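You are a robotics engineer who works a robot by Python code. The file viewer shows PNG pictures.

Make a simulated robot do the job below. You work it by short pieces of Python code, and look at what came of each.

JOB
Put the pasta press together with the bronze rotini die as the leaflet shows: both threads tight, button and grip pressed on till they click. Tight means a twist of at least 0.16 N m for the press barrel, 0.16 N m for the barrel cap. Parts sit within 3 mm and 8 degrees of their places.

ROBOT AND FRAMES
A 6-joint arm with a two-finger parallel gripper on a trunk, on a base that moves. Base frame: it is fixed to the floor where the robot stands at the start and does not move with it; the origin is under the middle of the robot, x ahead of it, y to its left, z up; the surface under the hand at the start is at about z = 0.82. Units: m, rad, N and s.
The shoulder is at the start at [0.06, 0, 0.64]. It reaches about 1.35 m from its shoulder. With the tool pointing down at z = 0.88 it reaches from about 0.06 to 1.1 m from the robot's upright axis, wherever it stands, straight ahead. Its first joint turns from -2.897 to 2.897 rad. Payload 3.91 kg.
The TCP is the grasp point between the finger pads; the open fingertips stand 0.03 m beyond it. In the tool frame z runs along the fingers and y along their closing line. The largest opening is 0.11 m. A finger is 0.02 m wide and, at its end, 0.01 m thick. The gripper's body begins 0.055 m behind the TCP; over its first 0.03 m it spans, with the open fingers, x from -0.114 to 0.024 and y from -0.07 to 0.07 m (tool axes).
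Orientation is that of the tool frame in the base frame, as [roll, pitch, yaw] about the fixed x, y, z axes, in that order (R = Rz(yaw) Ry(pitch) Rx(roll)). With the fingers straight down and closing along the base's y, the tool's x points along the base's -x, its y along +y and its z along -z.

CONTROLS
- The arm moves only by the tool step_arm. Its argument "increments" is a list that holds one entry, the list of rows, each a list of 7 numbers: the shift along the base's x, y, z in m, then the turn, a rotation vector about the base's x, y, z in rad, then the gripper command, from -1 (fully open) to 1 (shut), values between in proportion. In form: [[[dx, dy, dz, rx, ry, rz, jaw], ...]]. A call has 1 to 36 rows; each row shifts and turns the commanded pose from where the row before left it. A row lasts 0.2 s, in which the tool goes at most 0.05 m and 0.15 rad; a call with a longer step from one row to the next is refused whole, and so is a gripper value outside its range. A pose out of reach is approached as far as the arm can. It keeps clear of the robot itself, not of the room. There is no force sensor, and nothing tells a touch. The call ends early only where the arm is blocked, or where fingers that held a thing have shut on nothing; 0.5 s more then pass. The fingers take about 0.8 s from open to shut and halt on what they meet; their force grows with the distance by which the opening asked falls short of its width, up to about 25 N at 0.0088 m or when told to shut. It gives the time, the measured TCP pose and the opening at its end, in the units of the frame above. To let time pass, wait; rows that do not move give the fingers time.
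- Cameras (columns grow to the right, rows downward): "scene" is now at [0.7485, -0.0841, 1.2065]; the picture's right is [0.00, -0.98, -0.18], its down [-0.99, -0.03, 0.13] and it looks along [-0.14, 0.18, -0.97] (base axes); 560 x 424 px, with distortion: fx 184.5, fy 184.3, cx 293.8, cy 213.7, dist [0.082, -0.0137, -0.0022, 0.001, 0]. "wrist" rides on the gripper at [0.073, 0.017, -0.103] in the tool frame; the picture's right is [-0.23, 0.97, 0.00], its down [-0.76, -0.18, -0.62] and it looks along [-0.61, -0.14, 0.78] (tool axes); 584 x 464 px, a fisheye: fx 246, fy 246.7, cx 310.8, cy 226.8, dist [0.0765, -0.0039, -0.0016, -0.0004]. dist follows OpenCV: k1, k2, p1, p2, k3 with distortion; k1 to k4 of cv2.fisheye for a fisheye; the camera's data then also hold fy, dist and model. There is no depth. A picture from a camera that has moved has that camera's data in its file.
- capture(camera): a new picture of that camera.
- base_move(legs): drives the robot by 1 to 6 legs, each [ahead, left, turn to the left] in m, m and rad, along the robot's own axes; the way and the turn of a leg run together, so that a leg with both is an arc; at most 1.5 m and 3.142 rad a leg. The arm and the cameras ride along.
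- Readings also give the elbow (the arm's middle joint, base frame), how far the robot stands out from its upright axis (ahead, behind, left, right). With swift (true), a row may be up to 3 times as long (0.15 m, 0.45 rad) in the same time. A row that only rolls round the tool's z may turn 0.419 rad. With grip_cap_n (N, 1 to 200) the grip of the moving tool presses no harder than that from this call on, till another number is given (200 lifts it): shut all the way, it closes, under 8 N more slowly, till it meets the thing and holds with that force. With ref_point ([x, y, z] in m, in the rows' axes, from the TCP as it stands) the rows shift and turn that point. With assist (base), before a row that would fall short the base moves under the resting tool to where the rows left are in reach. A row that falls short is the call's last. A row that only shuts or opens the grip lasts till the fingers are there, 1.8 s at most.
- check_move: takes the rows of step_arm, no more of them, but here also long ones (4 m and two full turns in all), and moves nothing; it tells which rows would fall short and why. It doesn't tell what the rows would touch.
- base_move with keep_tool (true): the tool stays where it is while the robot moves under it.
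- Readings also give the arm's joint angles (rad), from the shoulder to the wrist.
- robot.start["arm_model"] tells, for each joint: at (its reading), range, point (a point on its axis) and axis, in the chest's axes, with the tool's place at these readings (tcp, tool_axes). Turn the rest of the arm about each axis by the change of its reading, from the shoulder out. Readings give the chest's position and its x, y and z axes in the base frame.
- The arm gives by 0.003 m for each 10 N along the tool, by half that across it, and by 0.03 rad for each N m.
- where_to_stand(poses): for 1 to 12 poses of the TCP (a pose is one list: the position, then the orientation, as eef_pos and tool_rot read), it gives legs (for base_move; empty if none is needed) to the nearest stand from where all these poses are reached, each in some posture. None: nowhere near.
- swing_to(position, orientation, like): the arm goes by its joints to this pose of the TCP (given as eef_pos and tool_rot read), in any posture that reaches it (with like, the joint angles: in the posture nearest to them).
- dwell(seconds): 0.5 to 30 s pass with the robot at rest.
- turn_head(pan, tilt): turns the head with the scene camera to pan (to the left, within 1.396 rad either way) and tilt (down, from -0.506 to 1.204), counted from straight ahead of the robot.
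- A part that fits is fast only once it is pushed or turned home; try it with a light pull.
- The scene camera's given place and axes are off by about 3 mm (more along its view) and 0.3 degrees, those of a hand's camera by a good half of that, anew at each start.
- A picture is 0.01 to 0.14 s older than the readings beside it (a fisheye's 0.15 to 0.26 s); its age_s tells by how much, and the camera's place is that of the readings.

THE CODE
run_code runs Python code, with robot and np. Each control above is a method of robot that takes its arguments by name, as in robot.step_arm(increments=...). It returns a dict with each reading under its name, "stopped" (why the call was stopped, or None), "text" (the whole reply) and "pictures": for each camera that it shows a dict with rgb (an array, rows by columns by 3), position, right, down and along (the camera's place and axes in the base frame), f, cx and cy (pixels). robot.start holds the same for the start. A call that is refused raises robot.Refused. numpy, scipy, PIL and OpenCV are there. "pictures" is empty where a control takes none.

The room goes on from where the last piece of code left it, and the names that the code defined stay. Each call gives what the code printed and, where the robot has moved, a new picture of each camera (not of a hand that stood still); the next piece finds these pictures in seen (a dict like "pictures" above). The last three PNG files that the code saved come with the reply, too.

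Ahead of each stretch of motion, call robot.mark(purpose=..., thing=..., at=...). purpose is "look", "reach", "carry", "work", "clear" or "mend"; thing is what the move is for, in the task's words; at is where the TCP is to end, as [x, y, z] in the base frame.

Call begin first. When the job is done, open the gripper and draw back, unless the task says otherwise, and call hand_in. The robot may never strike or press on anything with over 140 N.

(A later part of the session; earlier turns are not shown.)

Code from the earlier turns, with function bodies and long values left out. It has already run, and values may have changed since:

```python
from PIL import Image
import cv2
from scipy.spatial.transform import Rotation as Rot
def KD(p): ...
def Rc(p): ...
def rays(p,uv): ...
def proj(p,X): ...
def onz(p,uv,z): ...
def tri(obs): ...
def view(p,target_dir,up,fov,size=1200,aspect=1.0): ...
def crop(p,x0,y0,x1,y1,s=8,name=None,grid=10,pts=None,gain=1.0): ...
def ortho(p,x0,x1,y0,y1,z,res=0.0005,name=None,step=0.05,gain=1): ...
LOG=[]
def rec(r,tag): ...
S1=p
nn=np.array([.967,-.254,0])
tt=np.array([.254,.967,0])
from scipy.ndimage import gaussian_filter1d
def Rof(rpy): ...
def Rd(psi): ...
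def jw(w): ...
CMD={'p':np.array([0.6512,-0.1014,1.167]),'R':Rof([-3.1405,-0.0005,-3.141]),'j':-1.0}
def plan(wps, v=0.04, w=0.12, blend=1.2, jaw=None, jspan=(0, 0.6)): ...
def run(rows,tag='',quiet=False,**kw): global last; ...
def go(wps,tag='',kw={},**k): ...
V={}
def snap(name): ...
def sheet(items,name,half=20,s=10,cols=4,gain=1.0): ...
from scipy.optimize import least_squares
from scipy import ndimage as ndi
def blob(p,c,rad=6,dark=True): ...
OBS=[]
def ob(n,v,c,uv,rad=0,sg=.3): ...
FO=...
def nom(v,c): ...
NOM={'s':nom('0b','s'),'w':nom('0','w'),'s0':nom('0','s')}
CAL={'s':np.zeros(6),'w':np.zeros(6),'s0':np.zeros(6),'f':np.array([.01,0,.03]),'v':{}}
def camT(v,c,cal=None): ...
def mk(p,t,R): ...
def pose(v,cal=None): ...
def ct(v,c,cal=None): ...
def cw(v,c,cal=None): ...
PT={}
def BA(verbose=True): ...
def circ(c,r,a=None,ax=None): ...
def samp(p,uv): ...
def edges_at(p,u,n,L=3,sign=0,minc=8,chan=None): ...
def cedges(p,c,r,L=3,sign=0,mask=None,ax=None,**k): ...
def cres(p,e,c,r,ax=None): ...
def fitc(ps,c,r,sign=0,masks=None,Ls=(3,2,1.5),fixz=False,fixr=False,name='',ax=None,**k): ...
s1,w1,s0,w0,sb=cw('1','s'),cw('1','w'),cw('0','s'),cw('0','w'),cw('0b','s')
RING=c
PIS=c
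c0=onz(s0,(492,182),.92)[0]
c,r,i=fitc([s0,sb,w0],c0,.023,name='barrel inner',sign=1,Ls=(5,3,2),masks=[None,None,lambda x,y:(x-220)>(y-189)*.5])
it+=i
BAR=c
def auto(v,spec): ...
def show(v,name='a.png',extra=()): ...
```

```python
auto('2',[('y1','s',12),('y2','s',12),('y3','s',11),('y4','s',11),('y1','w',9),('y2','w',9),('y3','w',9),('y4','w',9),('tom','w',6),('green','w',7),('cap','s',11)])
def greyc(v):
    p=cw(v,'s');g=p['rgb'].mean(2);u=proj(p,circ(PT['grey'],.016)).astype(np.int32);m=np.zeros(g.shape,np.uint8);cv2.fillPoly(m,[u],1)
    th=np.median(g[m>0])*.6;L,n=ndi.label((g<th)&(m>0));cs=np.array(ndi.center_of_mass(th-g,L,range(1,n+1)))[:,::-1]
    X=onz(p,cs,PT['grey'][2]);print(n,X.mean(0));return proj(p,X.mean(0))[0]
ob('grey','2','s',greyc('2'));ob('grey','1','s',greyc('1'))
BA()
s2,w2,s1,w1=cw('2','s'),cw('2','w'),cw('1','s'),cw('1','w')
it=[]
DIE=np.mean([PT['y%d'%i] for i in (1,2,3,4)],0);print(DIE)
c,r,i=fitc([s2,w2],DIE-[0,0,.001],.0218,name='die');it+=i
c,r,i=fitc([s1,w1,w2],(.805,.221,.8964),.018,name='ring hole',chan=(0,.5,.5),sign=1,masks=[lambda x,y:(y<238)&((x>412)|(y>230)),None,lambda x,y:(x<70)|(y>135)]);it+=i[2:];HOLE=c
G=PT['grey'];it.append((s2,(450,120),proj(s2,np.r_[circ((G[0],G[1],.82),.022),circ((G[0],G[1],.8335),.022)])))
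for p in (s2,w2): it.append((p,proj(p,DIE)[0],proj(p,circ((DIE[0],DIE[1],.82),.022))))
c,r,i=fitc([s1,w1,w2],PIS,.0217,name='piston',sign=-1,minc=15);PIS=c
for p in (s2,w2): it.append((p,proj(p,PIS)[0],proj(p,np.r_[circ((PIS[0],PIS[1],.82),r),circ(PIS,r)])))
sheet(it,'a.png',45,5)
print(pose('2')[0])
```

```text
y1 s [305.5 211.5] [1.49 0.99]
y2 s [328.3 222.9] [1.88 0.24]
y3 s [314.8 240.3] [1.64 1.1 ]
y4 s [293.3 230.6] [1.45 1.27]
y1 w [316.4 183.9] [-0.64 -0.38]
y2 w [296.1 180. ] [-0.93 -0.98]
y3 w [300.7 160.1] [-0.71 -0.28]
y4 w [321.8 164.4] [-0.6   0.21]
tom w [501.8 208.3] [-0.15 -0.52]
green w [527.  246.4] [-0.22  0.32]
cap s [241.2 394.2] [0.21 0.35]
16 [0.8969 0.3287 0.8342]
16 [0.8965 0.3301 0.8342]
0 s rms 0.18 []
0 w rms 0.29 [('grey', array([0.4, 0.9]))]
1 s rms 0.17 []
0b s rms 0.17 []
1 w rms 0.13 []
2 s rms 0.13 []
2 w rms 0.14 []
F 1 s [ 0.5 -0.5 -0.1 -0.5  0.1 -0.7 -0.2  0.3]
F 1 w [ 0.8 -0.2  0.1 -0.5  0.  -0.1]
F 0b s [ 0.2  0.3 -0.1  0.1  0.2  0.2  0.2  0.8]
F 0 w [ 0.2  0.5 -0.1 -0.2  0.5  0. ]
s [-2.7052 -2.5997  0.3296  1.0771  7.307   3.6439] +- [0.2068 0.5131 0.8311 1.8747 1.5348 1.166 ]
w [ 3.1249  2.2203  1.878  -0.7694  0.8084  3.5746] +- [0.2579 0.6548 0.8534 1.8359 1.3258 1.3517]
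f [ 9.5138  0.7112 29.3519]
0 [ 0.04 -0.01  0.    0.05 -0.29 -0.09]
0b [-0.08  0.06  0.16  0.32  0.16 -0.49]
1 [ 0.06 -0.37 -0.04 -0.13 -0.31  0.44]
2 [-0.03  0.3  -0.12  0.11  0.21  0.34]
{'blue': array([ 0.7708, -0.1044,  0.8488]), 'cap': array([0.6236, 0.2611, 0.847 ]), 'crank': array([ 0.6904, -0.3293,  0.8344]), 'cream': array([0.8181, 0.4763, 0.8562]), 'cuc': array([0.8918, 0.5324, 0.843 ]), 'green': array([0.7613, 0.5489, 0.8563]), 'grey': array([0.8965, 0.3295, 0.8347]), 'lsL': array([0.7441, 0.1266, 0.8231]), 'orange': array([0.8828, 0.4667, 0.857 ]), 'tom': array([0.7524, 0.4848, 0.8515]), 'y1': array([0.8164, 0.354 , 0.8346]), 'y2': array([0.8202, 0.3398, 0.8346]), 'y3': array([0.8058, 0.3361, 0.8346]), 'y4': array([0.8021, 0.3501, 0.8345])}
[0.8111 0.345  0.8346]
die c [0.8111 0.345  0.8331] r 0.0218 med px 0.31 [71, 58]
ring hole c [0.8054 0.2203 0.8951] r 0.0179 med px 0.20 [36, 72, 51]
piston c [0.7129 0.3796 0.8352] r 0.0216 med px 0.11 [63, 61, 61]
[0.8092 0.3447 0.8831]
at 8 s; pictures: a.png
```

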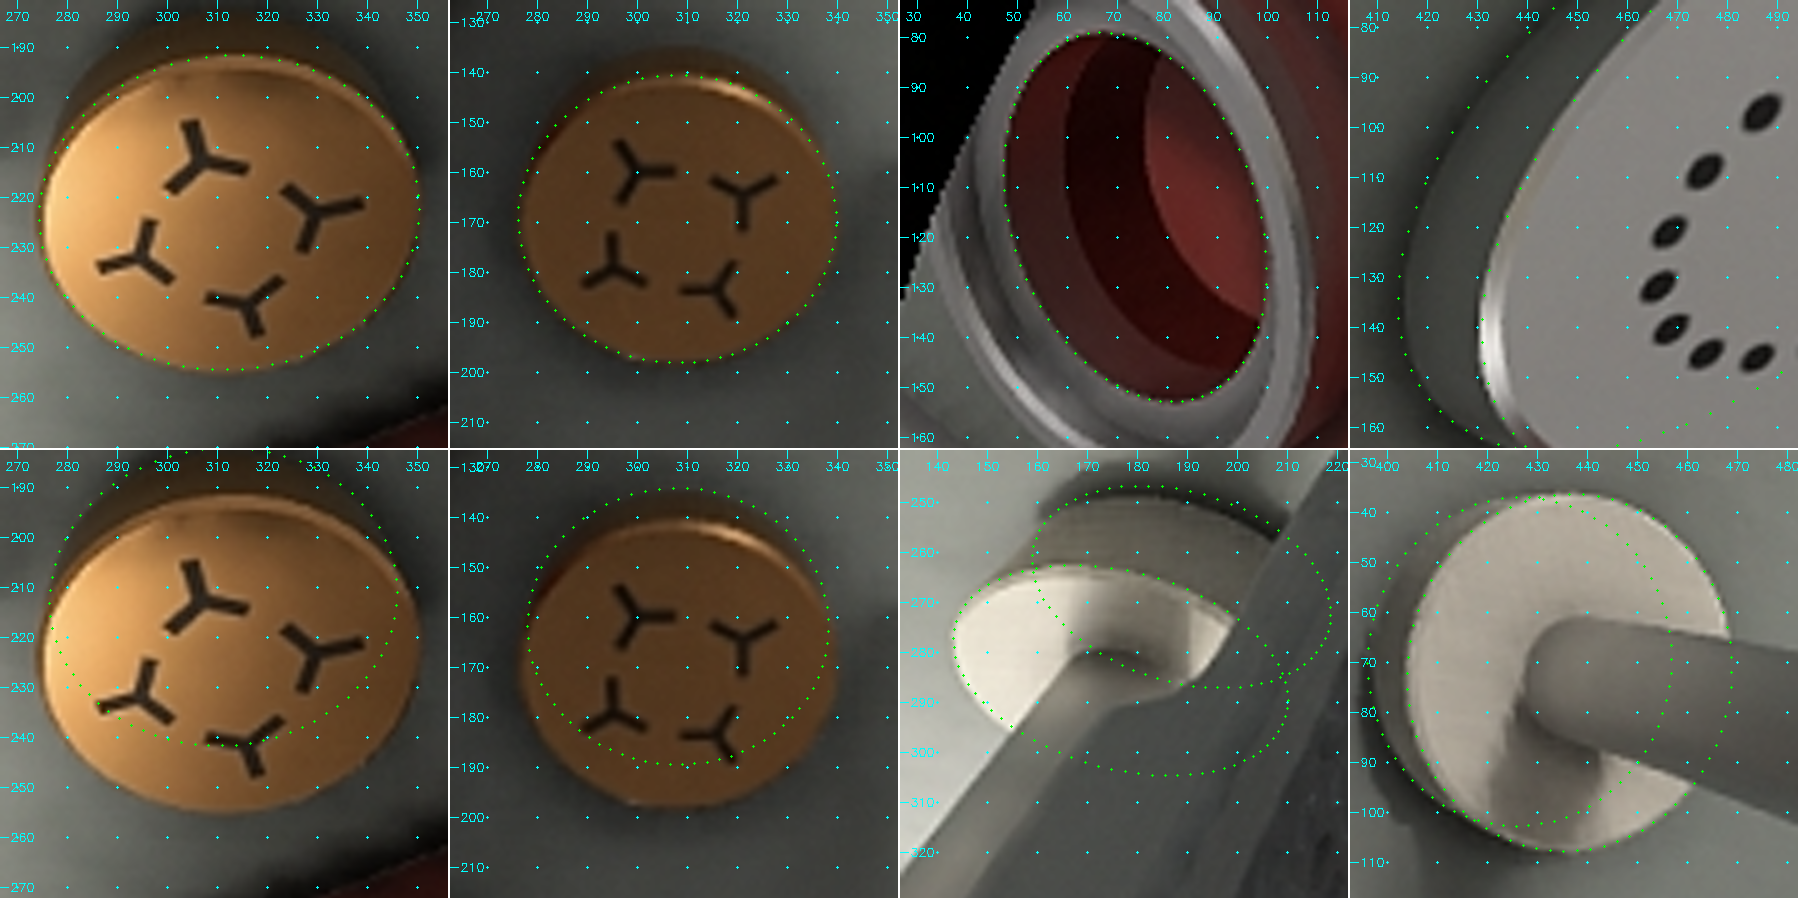

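```python
def rebase(v=None,rot=True):
    p,R=pose(v) if v else (np.array(last['eef_pos']),Rof(last['tool_rot']))
    CMD['p']=p.copy()
    if rot:CMD['R']=R
def grip(j,tag='grip',**kw): return run([[0,0,0,0,0,0,float(j)]],tag,**kw)
rebase('2')
rows=plan([((0.8111,0.345,0.857),Rd(222))],v=.015,blend=.8)
run(rows+[[0,0,0,0,0,0,CMD['j']]],'at die')
grip(1)
snap('3');show('3',extra=[circ(DIE-[0,0,.001],.0218)])
```

```text
at die t 9.5 pos [0.8101, 0.3455, 0.8563] rot [3.139, -0.001, -2.405] open 0.0641 err mm [-1.   0.5 -0.7] mrad [1.3 2.5 3.6] stopped None
grip t 10.5 pos [0.8105, 0.3457, 0.8565] rot [3.139, -0.002, -2.405] open 0.0435 err mm [-0.6  0.7 -0.5] mrad [0.6 3.2 3.6] stopped None
at 11 s; pictures: scene, wrist, a.png
```

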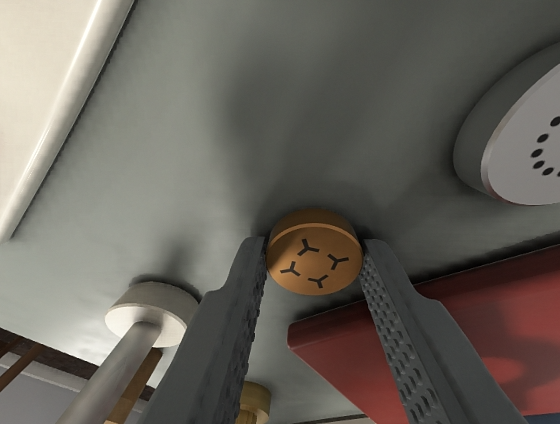

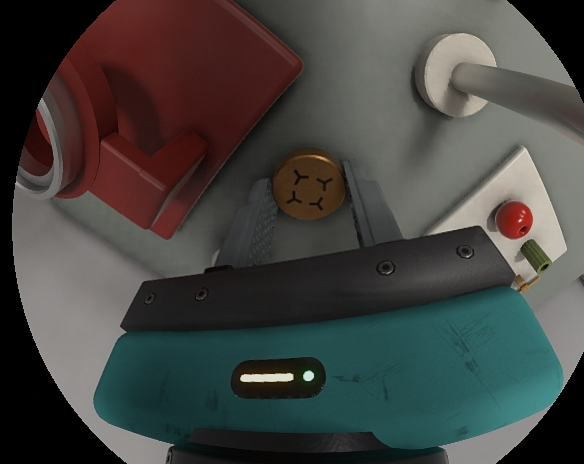

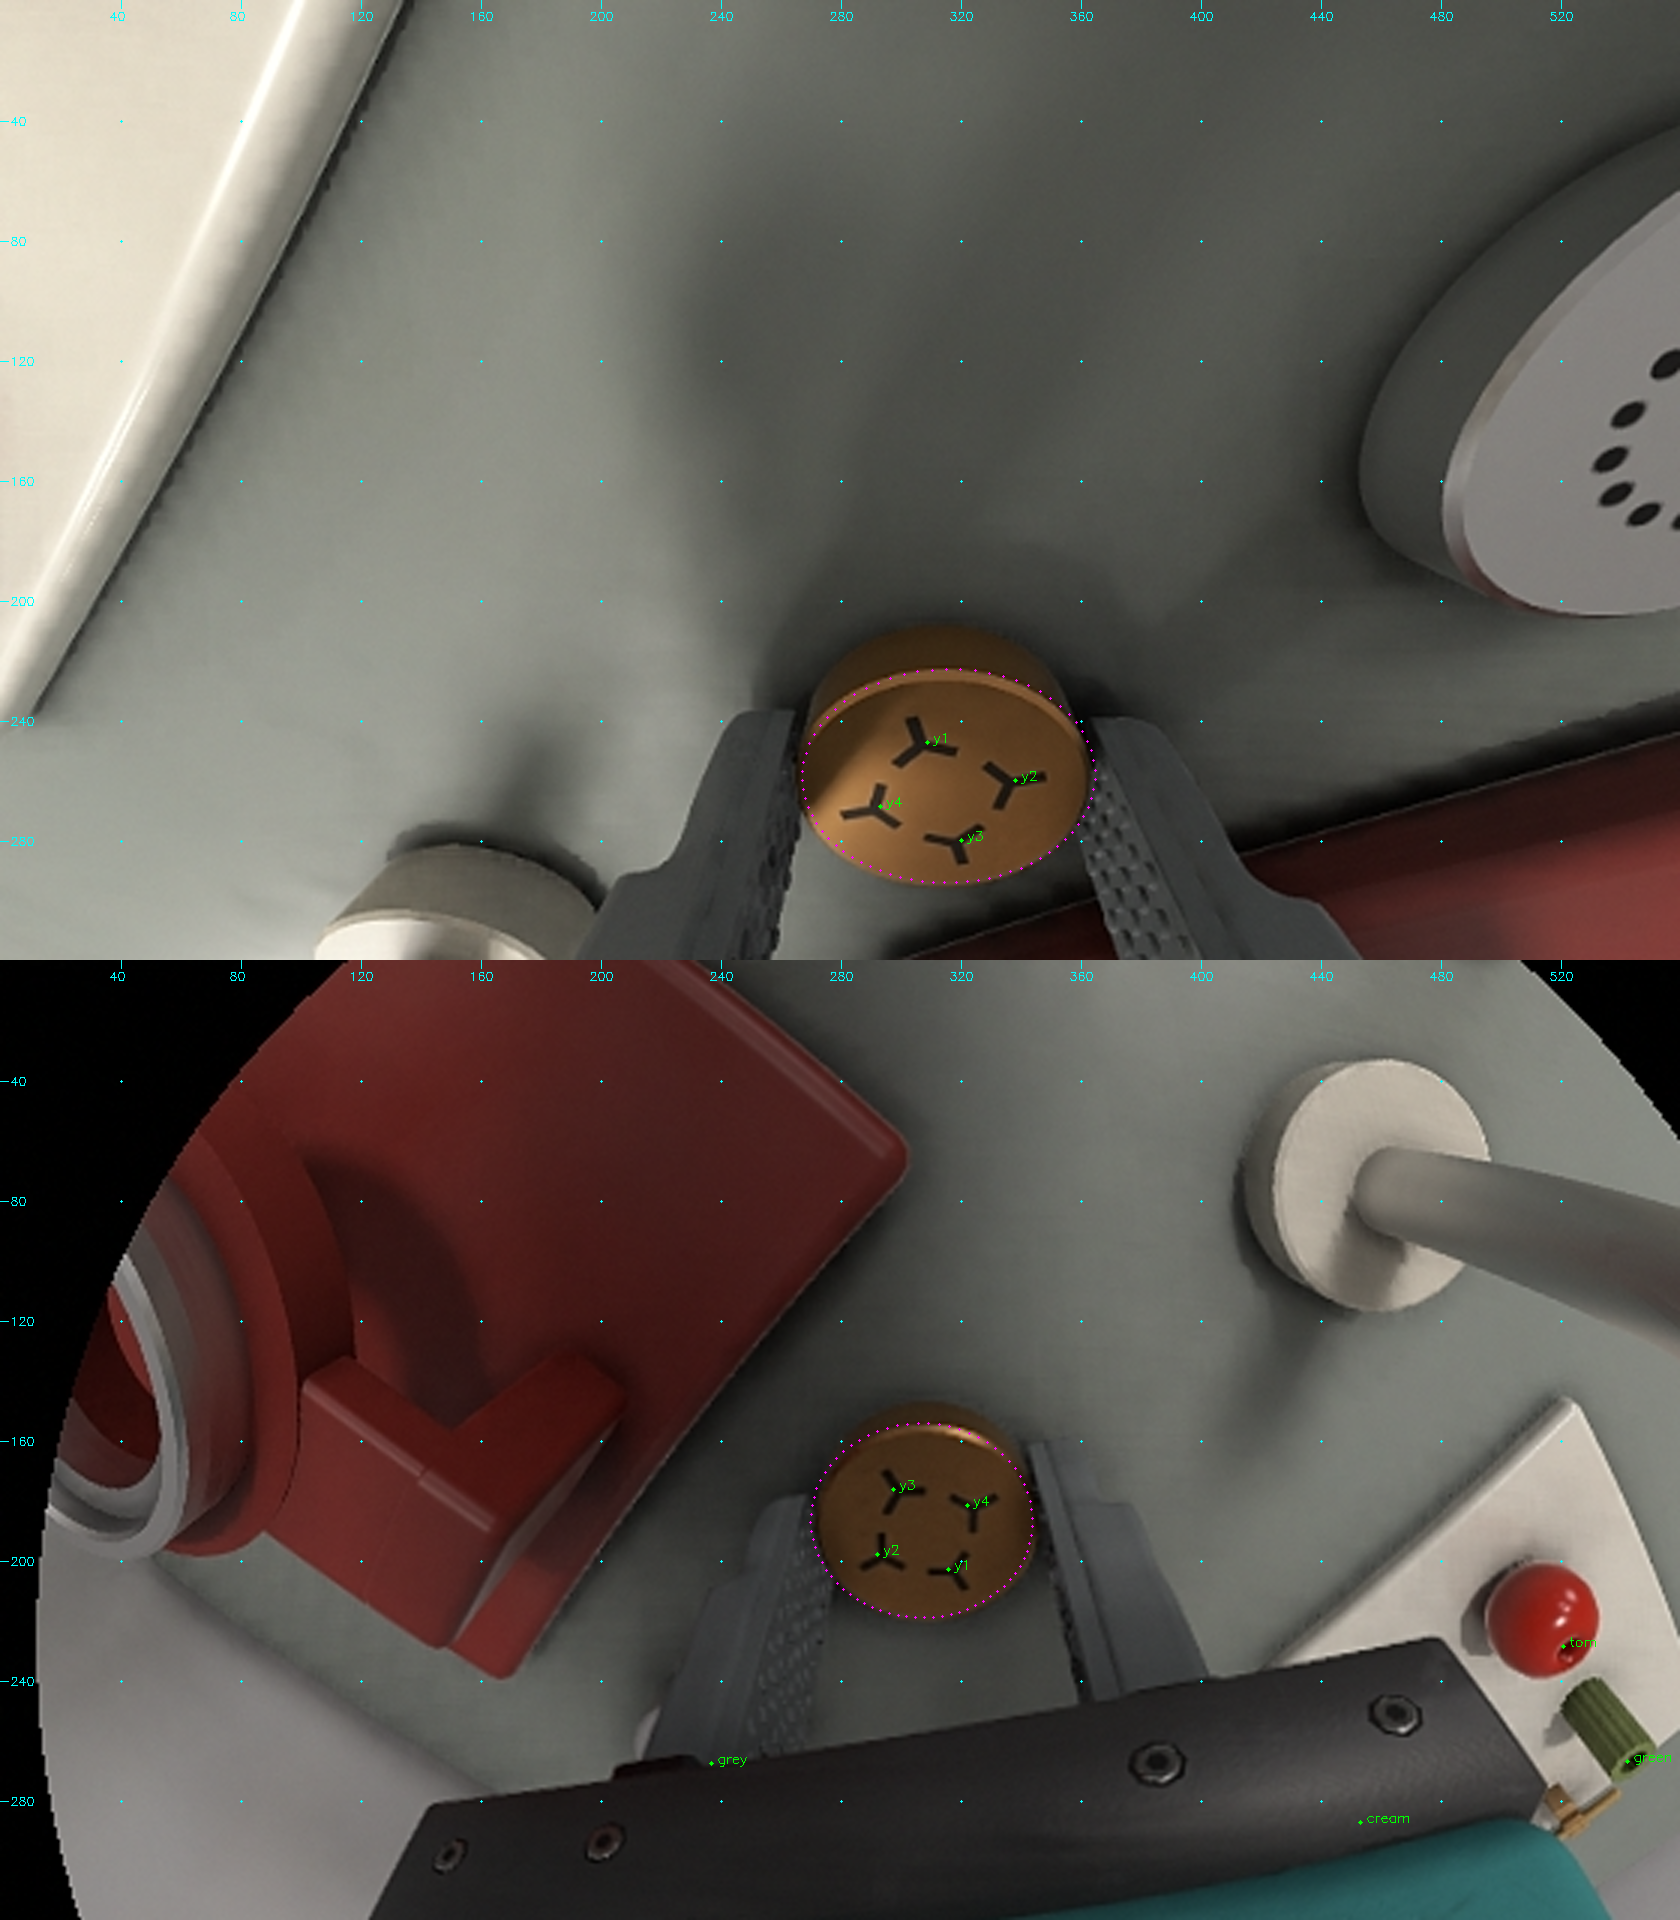

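```python
def die_in_tool(v,guess):
    out=[]
    for g in guess:
        o=[]
        for c,rad in (('s',15),('w',11)):
            p=ct(v,c);o.append((p,blob(p,proj(p,g)[0],rad)))
        out.append(tri(o)[0])
    return np.array(out)
g=[tri([(ct('3','s'),a),(ct('3','w'),b)])[0] for a,b in [((307,248),(317,204)),((336.5,260.5),(293.5,199)),((318.5,280.7),(299,177)),((291.5,269),(323.5,182.5))]]
Y3=die_in_tool('3',g);print(Y3,Y3.mean(0))
rebase(rot=False)
robot.mark(purpose='carry',thing='bronze rotini die',at=[0.8054,0.2204,0.932])
go([((0.8105,0.342,0.952),Rd(226)),((0.8056,0.2204,0.955),Rd(237.5),.03),((0.8056,0.2204,0.947),Rd(237.5),.015)],'over ring')
snap('4');Y4=die_in_tool('4',g);print(Y4,Y4.mean(0))
show('4',extra=[circ((.8054,.2204,.9005),.0265)])
print([(e['tag'],e['stands out']) for e in LOG])
```

```text
[[-0.0103  0.0031  0.0213]
 [-0.0035 -0.01    0.0212]
 [ 0.0096 -0.0032  0.0212]
 [ 0.0029  0.0098  0.0212]] [-0.0003 -0.0001  0.0212]
over ring t 12.9 pos [0.8075, 0.2197, 0.9478] rot [3.136, -0.002, -2.135] open 0.0435 err mm [ 1.9 -0.7  0.8] mrad [1.3 5.8 3. ] stopped None
[[-0.0101  0.0032  0.0211]
 [-0.0034 -0.01    0.021 ]
 [ 0.0097 -0.0031  0.0211]
 [ 0.0028  0.01    0.0211]] [-0.0003  0.      0.0211]
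[('start', [0.773, 0.305, 0.305, 0.305]), ('above die', [0.919, 0.305, 0.426, 0.305]), ('over die', [0.911, 0.305, 0.445, 0.305]), ('at die', [0.914, 0.305, 0.445, 0.305]), ('grip', [0.914, 0.305, 0.446, 0.305]), ('over ring', [0.892, 0.305, 0.331, 0.305])]
at 13 s; pictures: scene, wrist, a.png
```

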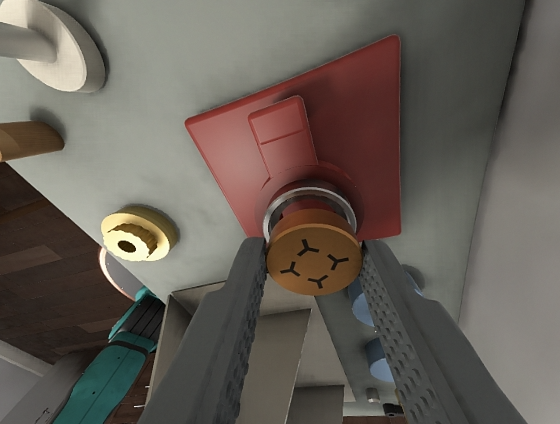

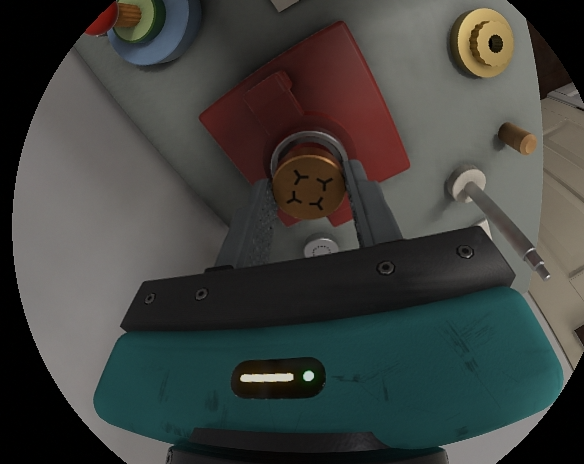

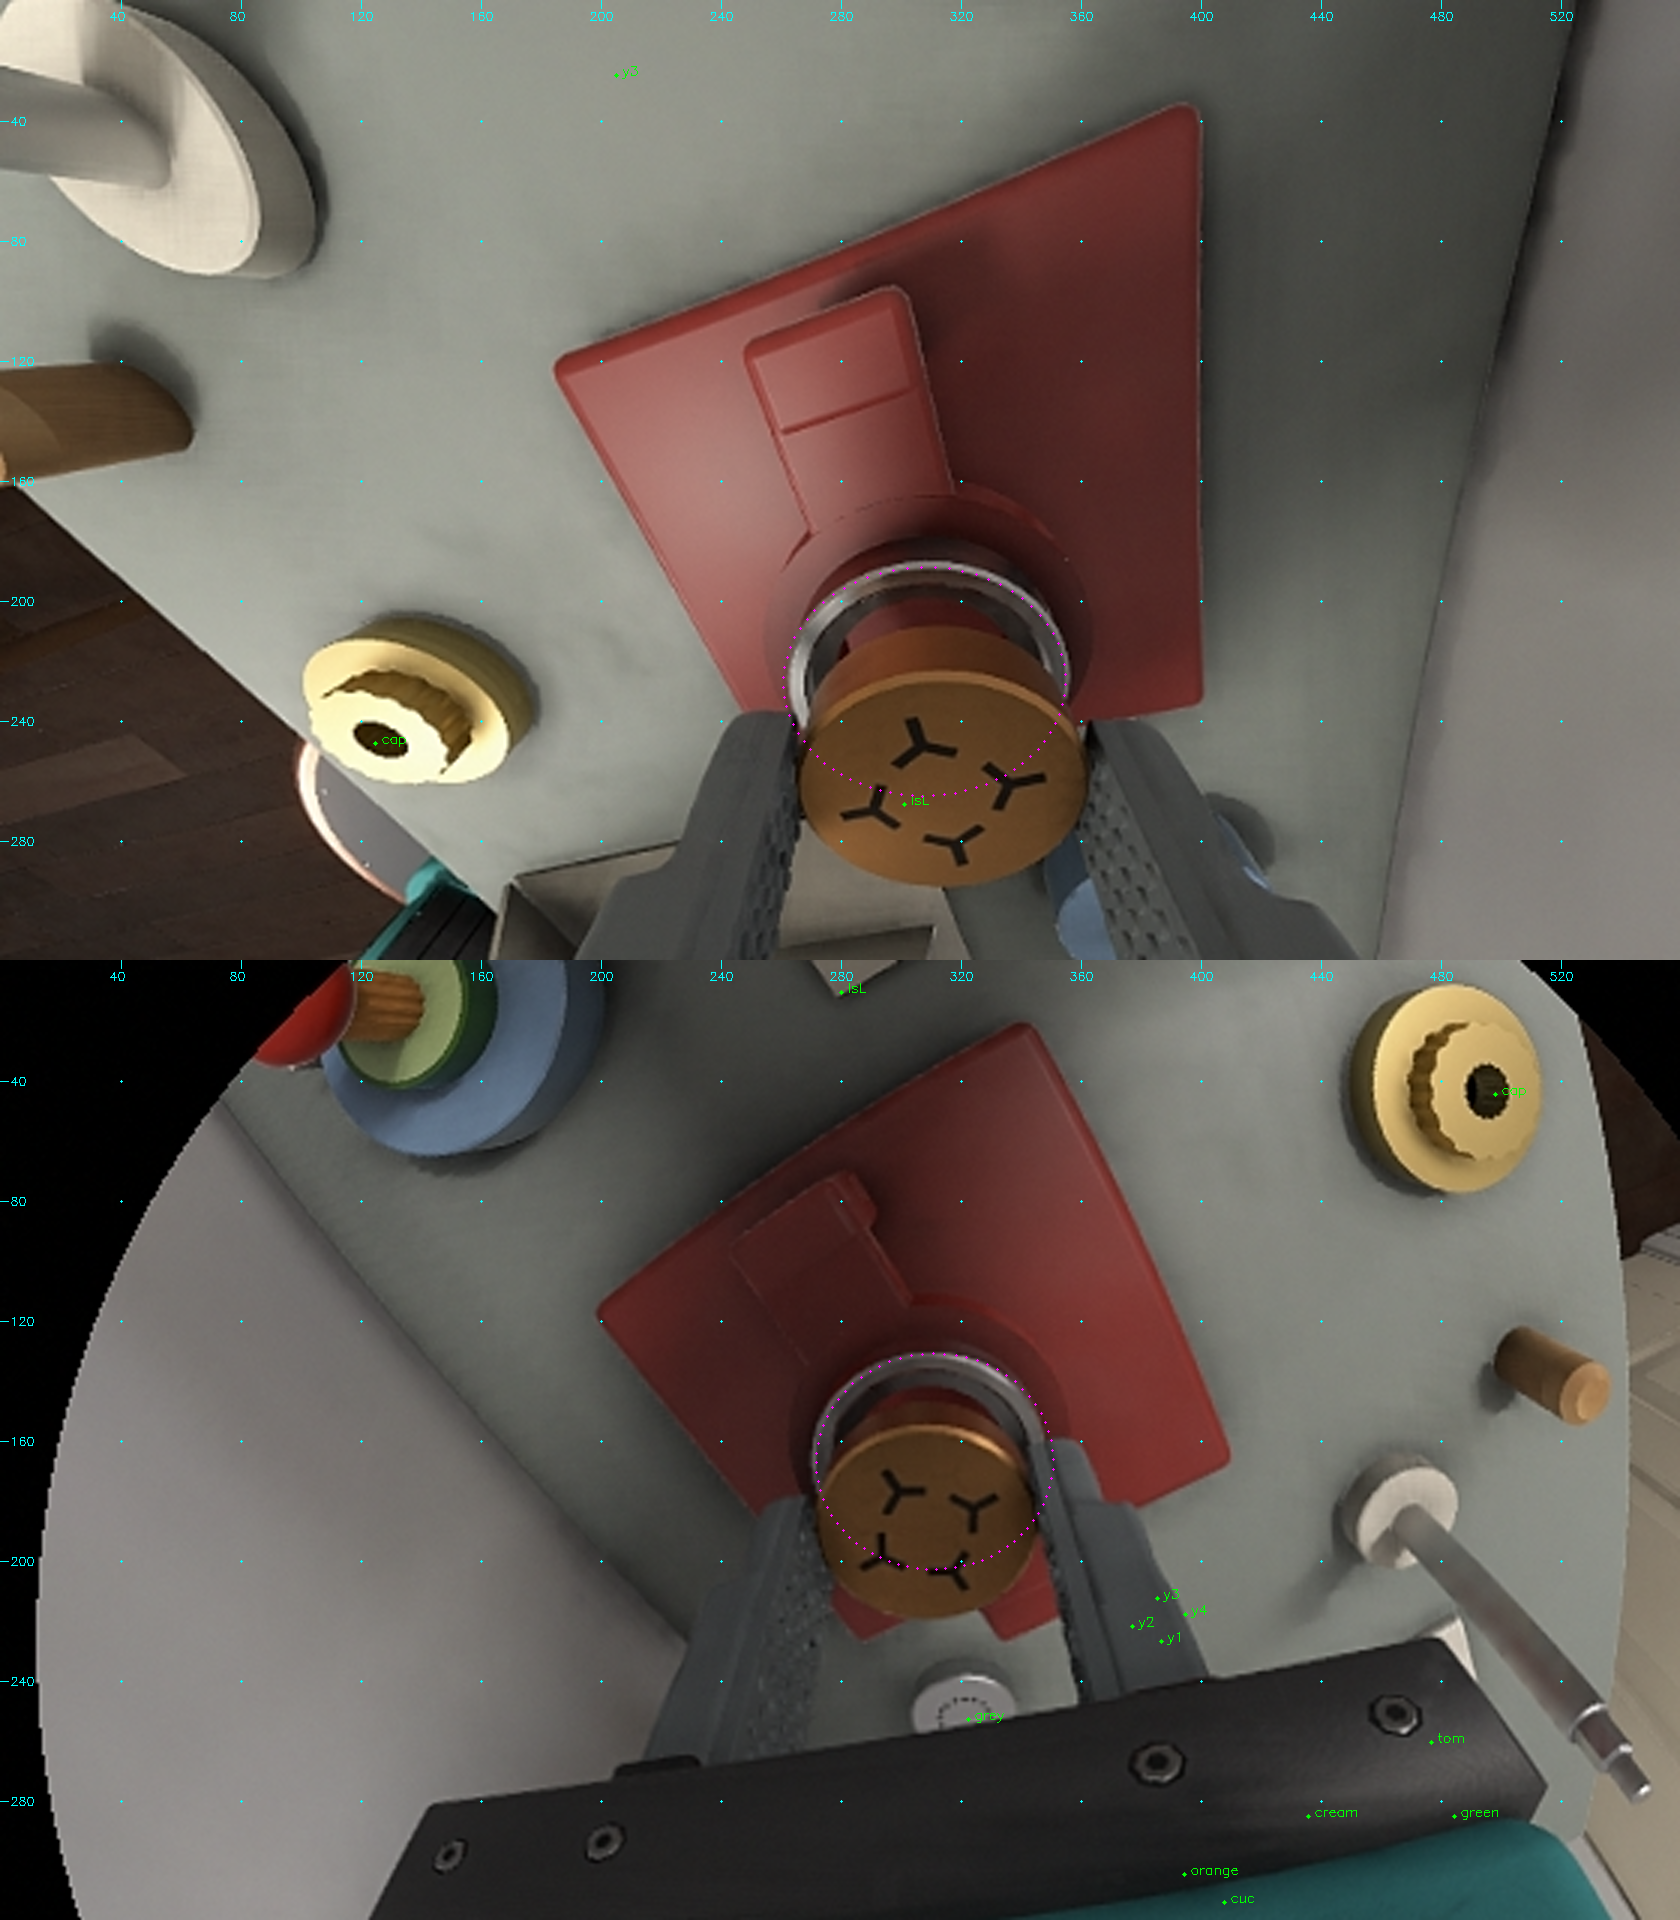

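```python
auto('4',[('cap','s',13),('cap','w',13)])
ob('lsL','4','w',(279.3,12.5),0,.6)
BA(False);print(CAL['v'],CAL['s'],CAL['w'])
s4,w4=cw('4','s'),cw('4','w');it=[]
m=[lambda x,y:y<234,lambda x,y:y<172-(x-270)*.2]
c,r,i=fitc([s4,w4],(.8054,.2204,.9005),.0265,name='ring outer',chan=(0,.5,.5),sign=-1,masks=m);it+=i
RING=c
p,R=pose('4');dc=p+R.apply(Y4.mean(0)+[0,0,.014]);print('die bottom',dc,'ring-die',c-dc)
for p_ in (s4,w4): it.append((p_,proj(p_,c)[0],proj(p_,np.r_[circ(c+[0,0,.0005],.0235),circ((c[0],c[1],.8955),.018)])))
sheet(it,'a.png',55,8,2)
for uv in [(523,5),(500,120),(478,210),(459,315)]:
    X=onz(s4,uv,.82)[0];print(X,X@nn)
for uv in [(1,42),(200,91),(400,138),(555,161)]:
    X=onz(cw('0','s'),uv,.82)[0];print(X,X@nn,X@tt)
```

```text
cap s [124.6 247.3] [ 1.78 -1.22]
cap w [498.1  44.2] [-2.81 -0.8 ]
{'0': array([ 0.    , -0.0002, -0.    , -0.0002, -0.0003,  0.0004]), '0b': array([-0.    ,  0.0001,  0.0001,  0.0001, -0.    , -0.0008]), '1': array([ 0.0001, -0.0004, -0.0003, -0.0002, -0.0005,  0.0005]), '2': array([ 0.0002,  0.0003, -0.0003,  0.0001, -0.0002,  0.0007]), '4': array([-0.0004,  0.0001,  0.0006,  0.0002,  0.0013, -0.0007])} [-0.0028 -0.0024  0.0006  0.003   0.0081  0.003 ] [ 0.0032  0.0021  0.0021 -0.0014  0.0006  0.0044]
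ring outer c [0.8059 0.2201 0.8993] r 0.0266 med px 0.20 [39, 33]
die bottom [0.807  0.2201 0.9134] ring-die [-0.0011 -0.     -0.0141]
[0.9619 0.245  0.82  ] 0.8679004730374805
[0.9482 0.1852 0.82  ] 0.8698596987292951
[0.9267 0.1099 0.82  ] 0.868187010782264
[ 0.8821 -0.0533  0.82  ] 0.8665329635677631
[1.0693 0.6571 0.82  ] 0.8671181616022524 0.9070201419531274
[0.9474 0.1843 0.82  ] 0.8693734727723118 0.4188569655133862
[ 0.839  -0.2049  0.82  ] 0.8633375252820513 0.015010595992258575
[ 0.7878 -0.4181  0.82  ] 0.8679762039563343 -0.2041578486247971
at 13 s; pictures: a.png
```

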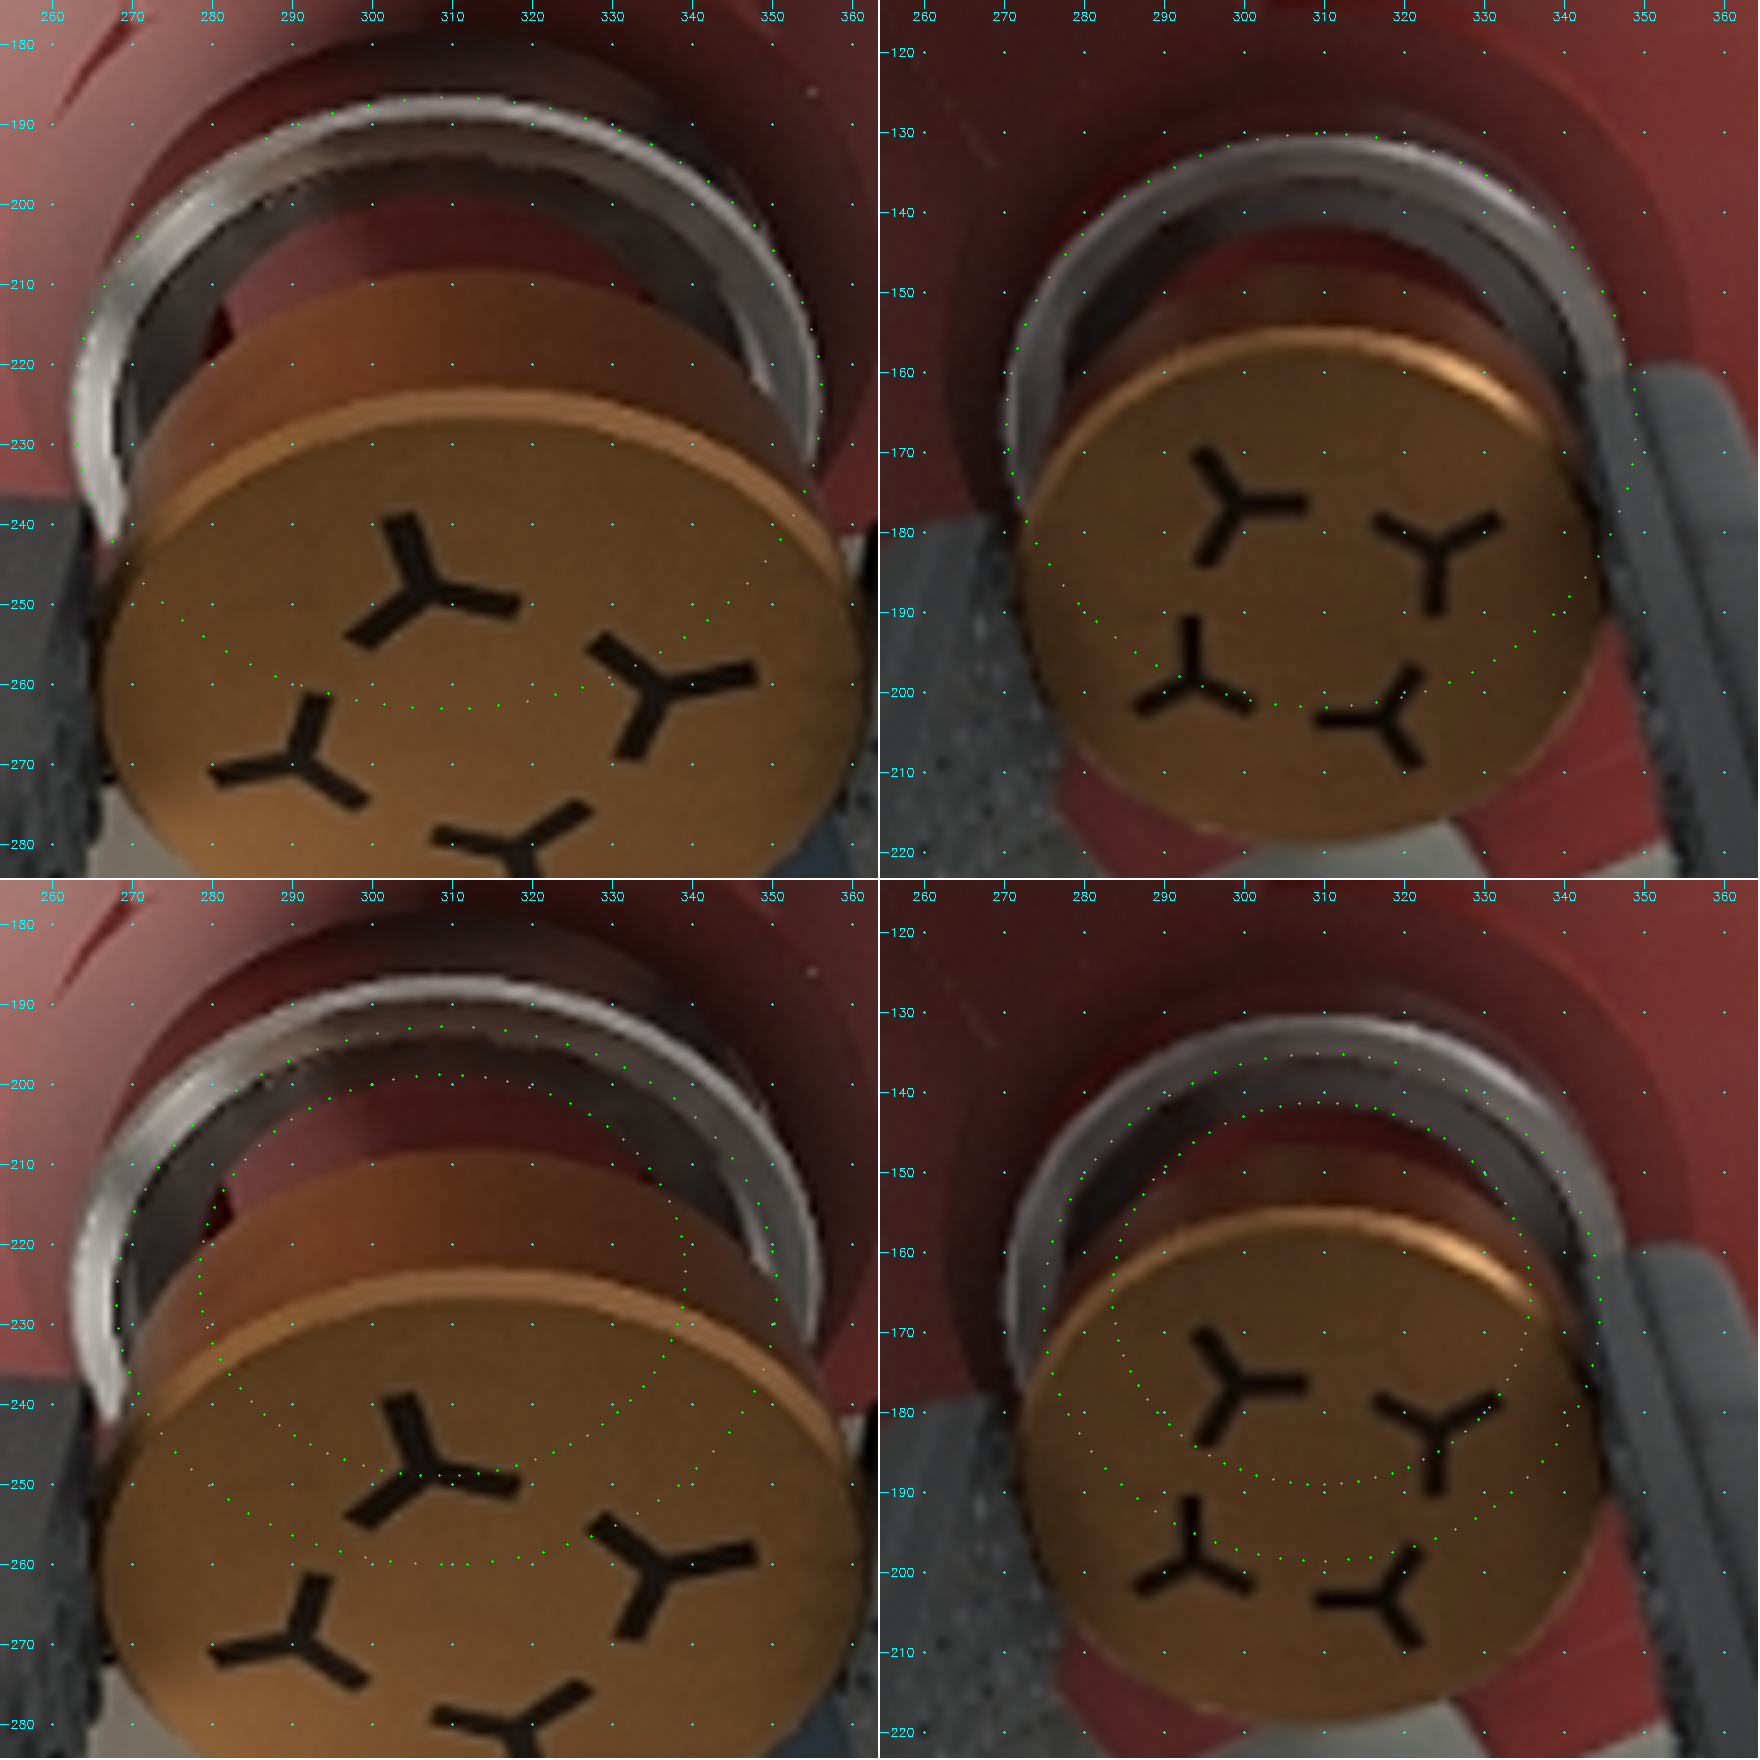

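```python
rebase('4',rot=False);p=CMD['p']
go([(p+[-.0011,0,-.008],None,.008),(p+[-.0011,0,-.0182],None,.004)],'die in',blend=.6)
snap('5');Y5=die_in_tool('5',g);print(Y5,Y5.mean(0))
p,R=pose('5');print(p+R.apply(Y5.mean(0)))
sheet([(V['5']['s'],(313,245)),(V['5']['w'],(308,178))],'a.png',60,7,2)
```

```text
die in t 14.2 pos [0.8058, 0.2207, 0.9329] rot [3.136, -0.002, -2.133] open 0.0435 err mm [-0.2  0.9  2.7] mrad [1.3 5.8 5. ] stopped None
[[-0.0101  0.0032  0.0211]
 [-0.0034 -0.0099  0.0211]
 [ 0.0097 -0.0031  0.0211]
 [ 0.0027  0.01    0.0212]] [-0.0003  0.      0.0211]
[0.8058 0.221  0.9118]
at 14 s; pictures: scene, wrist, a.png
```

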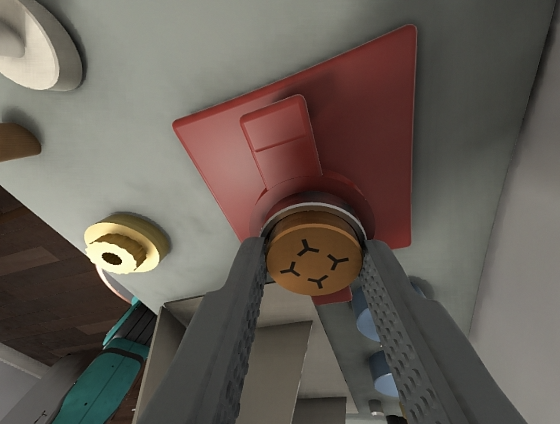

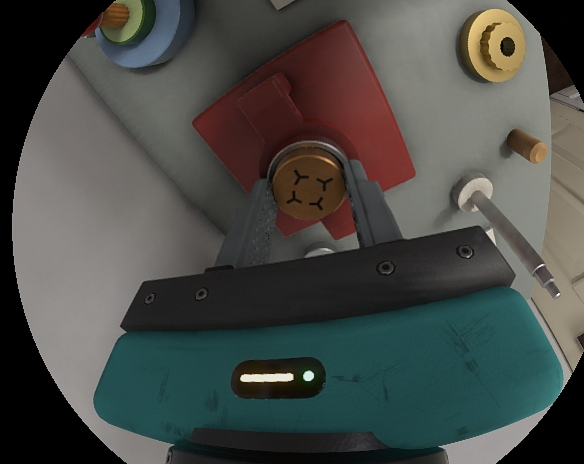

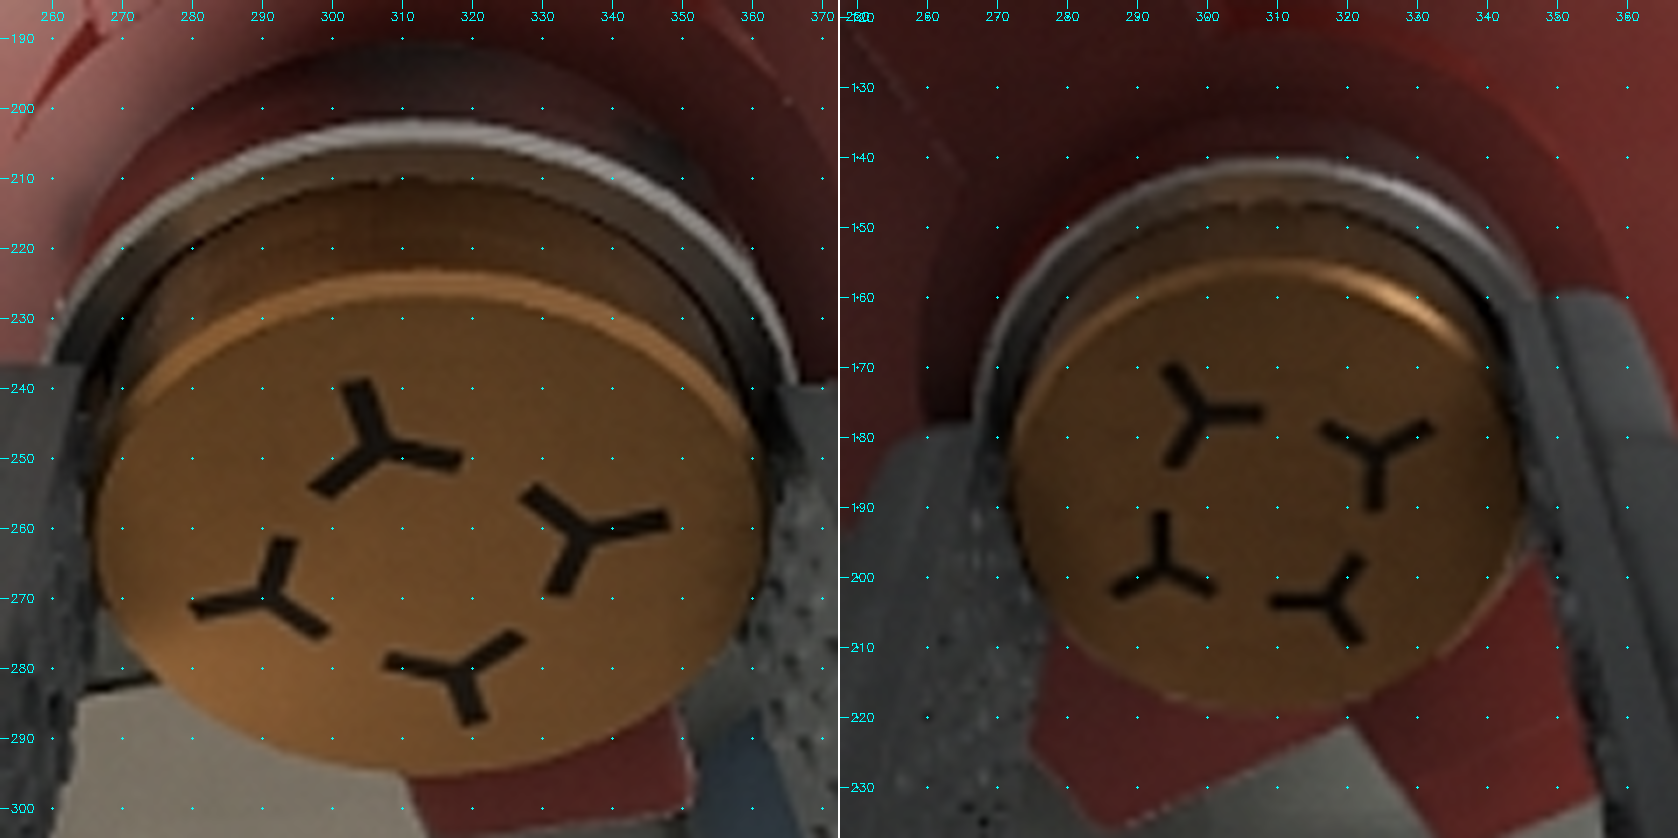

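```python
s0=cw('0','s');b=onz(s0,(263,157),.8485)[0];d=rays(s0,(239.5,146))[0]
t=((b-s0['position'])[:2]@d[:2])/(d[:2]@d[:2]);print('skewer',b,s0['position']+t*d)
print('leaf TL',tri([(s0,(56.5,244.5)),(cw('0','w'),(545.7,166.7))]),'TR',tri([(cw('0b','s'),(516,265.5)),(cw('0','w'),(117.3,148.3))]))
robot.mark(purpose='clear',thing='bronze rotini die',at=[0.8058,0.2207,1.0])
grip(jw(.056),'release')
rebase(rot=False)
go([((0.8058,0.2207,1.0),Rd(245))],'up',jaw=jw(.072),blend=1)
snap('6')
p,R=pose('6');p5,R5=pose('5');gw=p5+R5.apply(Y5)
Y=[]
for q in gw:
    Y.append(tri([(cw('6',c),blob(cw('6',c),proj(cw('6',c),q)[0],9)) for c in 'sw'])[0])
print(np.array(Y),np.mean(Y,0))
c,r,it=fitc([cw('6','s'),cw('6','w')],RING,.0265,name='ring outer',chan=(0,.5,.5),sign=-1)
sheet(it,'a.png',45,9,2)
```

```text
skewer [0.8118 0.0442 0.8485] [0.8109 0.0446 0.9455]
leaf TL (array([0.7039, 0.1369, 1.0852]), [array([-0.4, -0. ]), array([-0.1, -0.1])]) TR (array([ 0.5966, -0.2679,  1.0841]), [array([0.2, 0.1]), array([ 0.1, -0.1])])
release t 14.7 pos [0.8057, 0.2212, 0.9304] rot [3.136, -0.004, -2.133] open 0.056 err mm [-0.3  1.4  0.2] mrad [-0.4  6.9  5. ] stopped None
up t 16.0 pos [0.8084, 0.2204, 0.9983] rot [3.134, -0.006, -2.005] open 0.0723 err mm [ 2.6 -0.3 -1.7] mrad [-2.2  9.4  2.1] stopped None
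[[0.8093 0.232  0.9114]
 [0.8169 0.2192 0.9113]
 [0.8041 0.2117 0.9113]
 [0.7969 0.2245 0.9112]] [0.8068 0.2218 0.9113]
ring outer c [0.8065 0.222  0.9016] r 0.0265 med px 0.21 [72, 72]
at 16 s; pictures: scene, wrist, a.png
```

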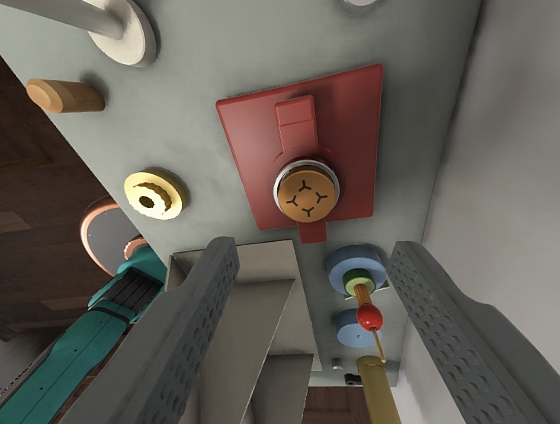

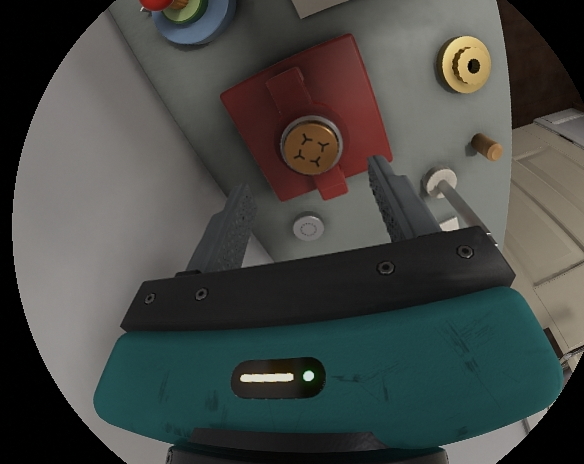

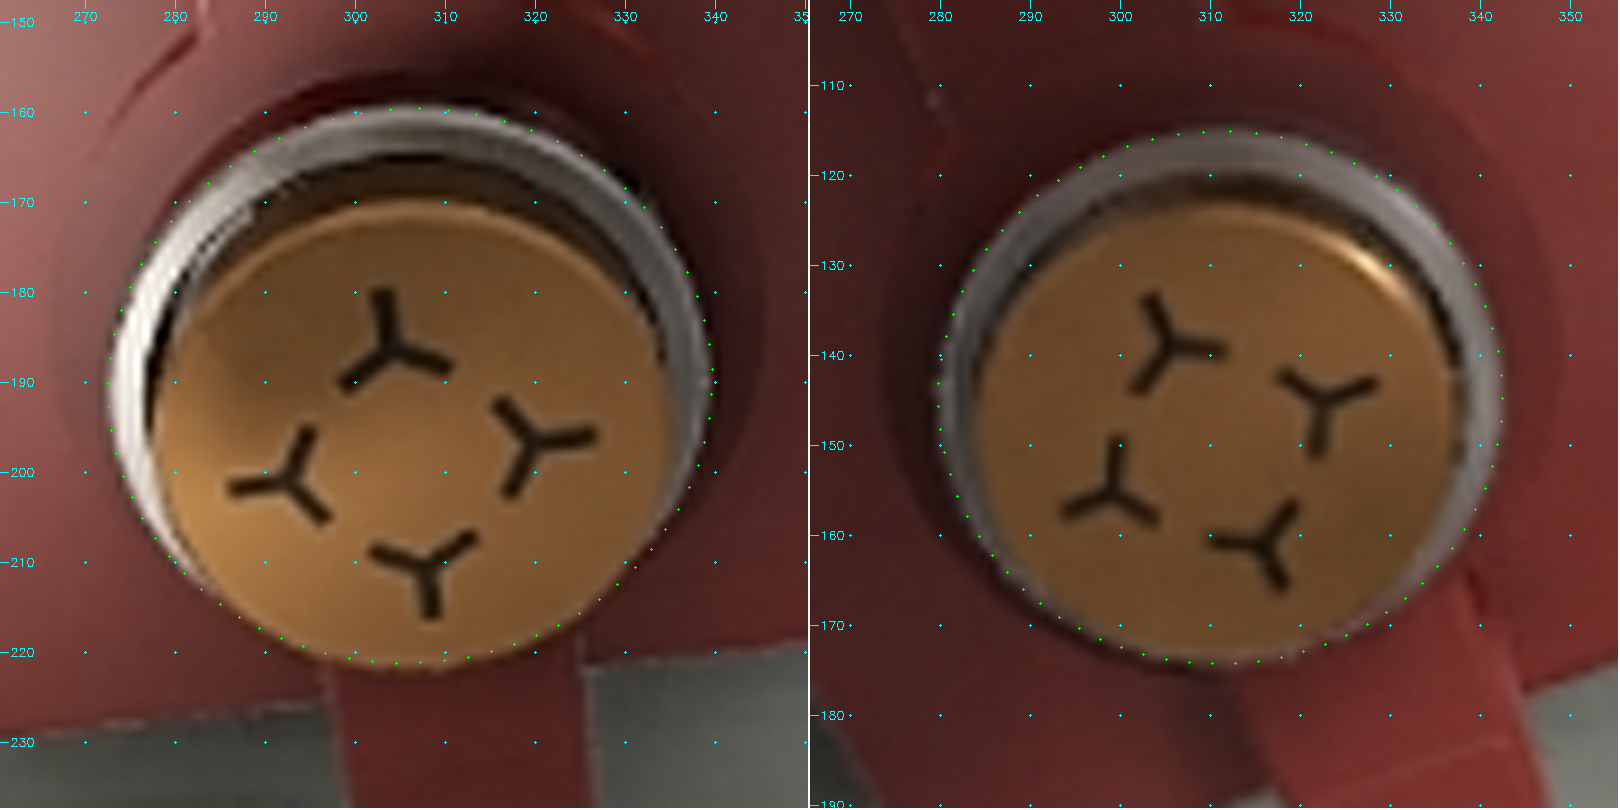

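```python
def NT(n,t,z): return nn*n+tt*t+[0,0,z]
rebase()
rows=plan([(NT(.75,.36,1.06),Rd(252)),(NT(.775,-.04,1.06),Rd(265)),(NT(.778,-.071,1.02),Rd(265),.03)])
print(robot.check_move(increments=[rows])['text'])
robot.mark(purpose='reach',thing='press barrel',at=[0.7553,-0.2722,0.925])
r=run(rows,'above barrel');print(r['text'])
snap('7');show('7',extra=[circ(BAR,.0228)])
```

```text
every row is in reach
above barrel t 20.6 pos [0.7302, -0.2665, 1.0209] rot [-3.138, 0.004, -1.656] open 0.0723 err mm [-4.1 -0.2  0.9] mrad [ 3.7 -3.9  2.1] stopped None
time: 20.6
eef_pos: [0.7302, -0.2665, 1.0209]
tool_rot: [-3.138, 0.004, -1.656]
opening: 0.0723
joint angles: [0.38, 0.208, 0.0, 1.412, 0.005, 1.515, -1.866]
elbow: [0.2189, -0.0618, 1.2102]
joints allow a turn about the tool's z of: [4.887, -1.047]
robot x, y, heading: [-0.0001, -0.0006, -0.004]
stands out: [0.788, 0.305, 0.305, 0.366]
chest position: [0.0628, -0.0009, 0.6394]
chest axes: [[1.0, 0.0, -0.0038], [0.0, 1.0, 0.0011], [0.0038, -0.0011, 1.0]]
head pan, tilt: [0.042, 0.538]
at 21 s; pictures: scene, wrist, a.png
```

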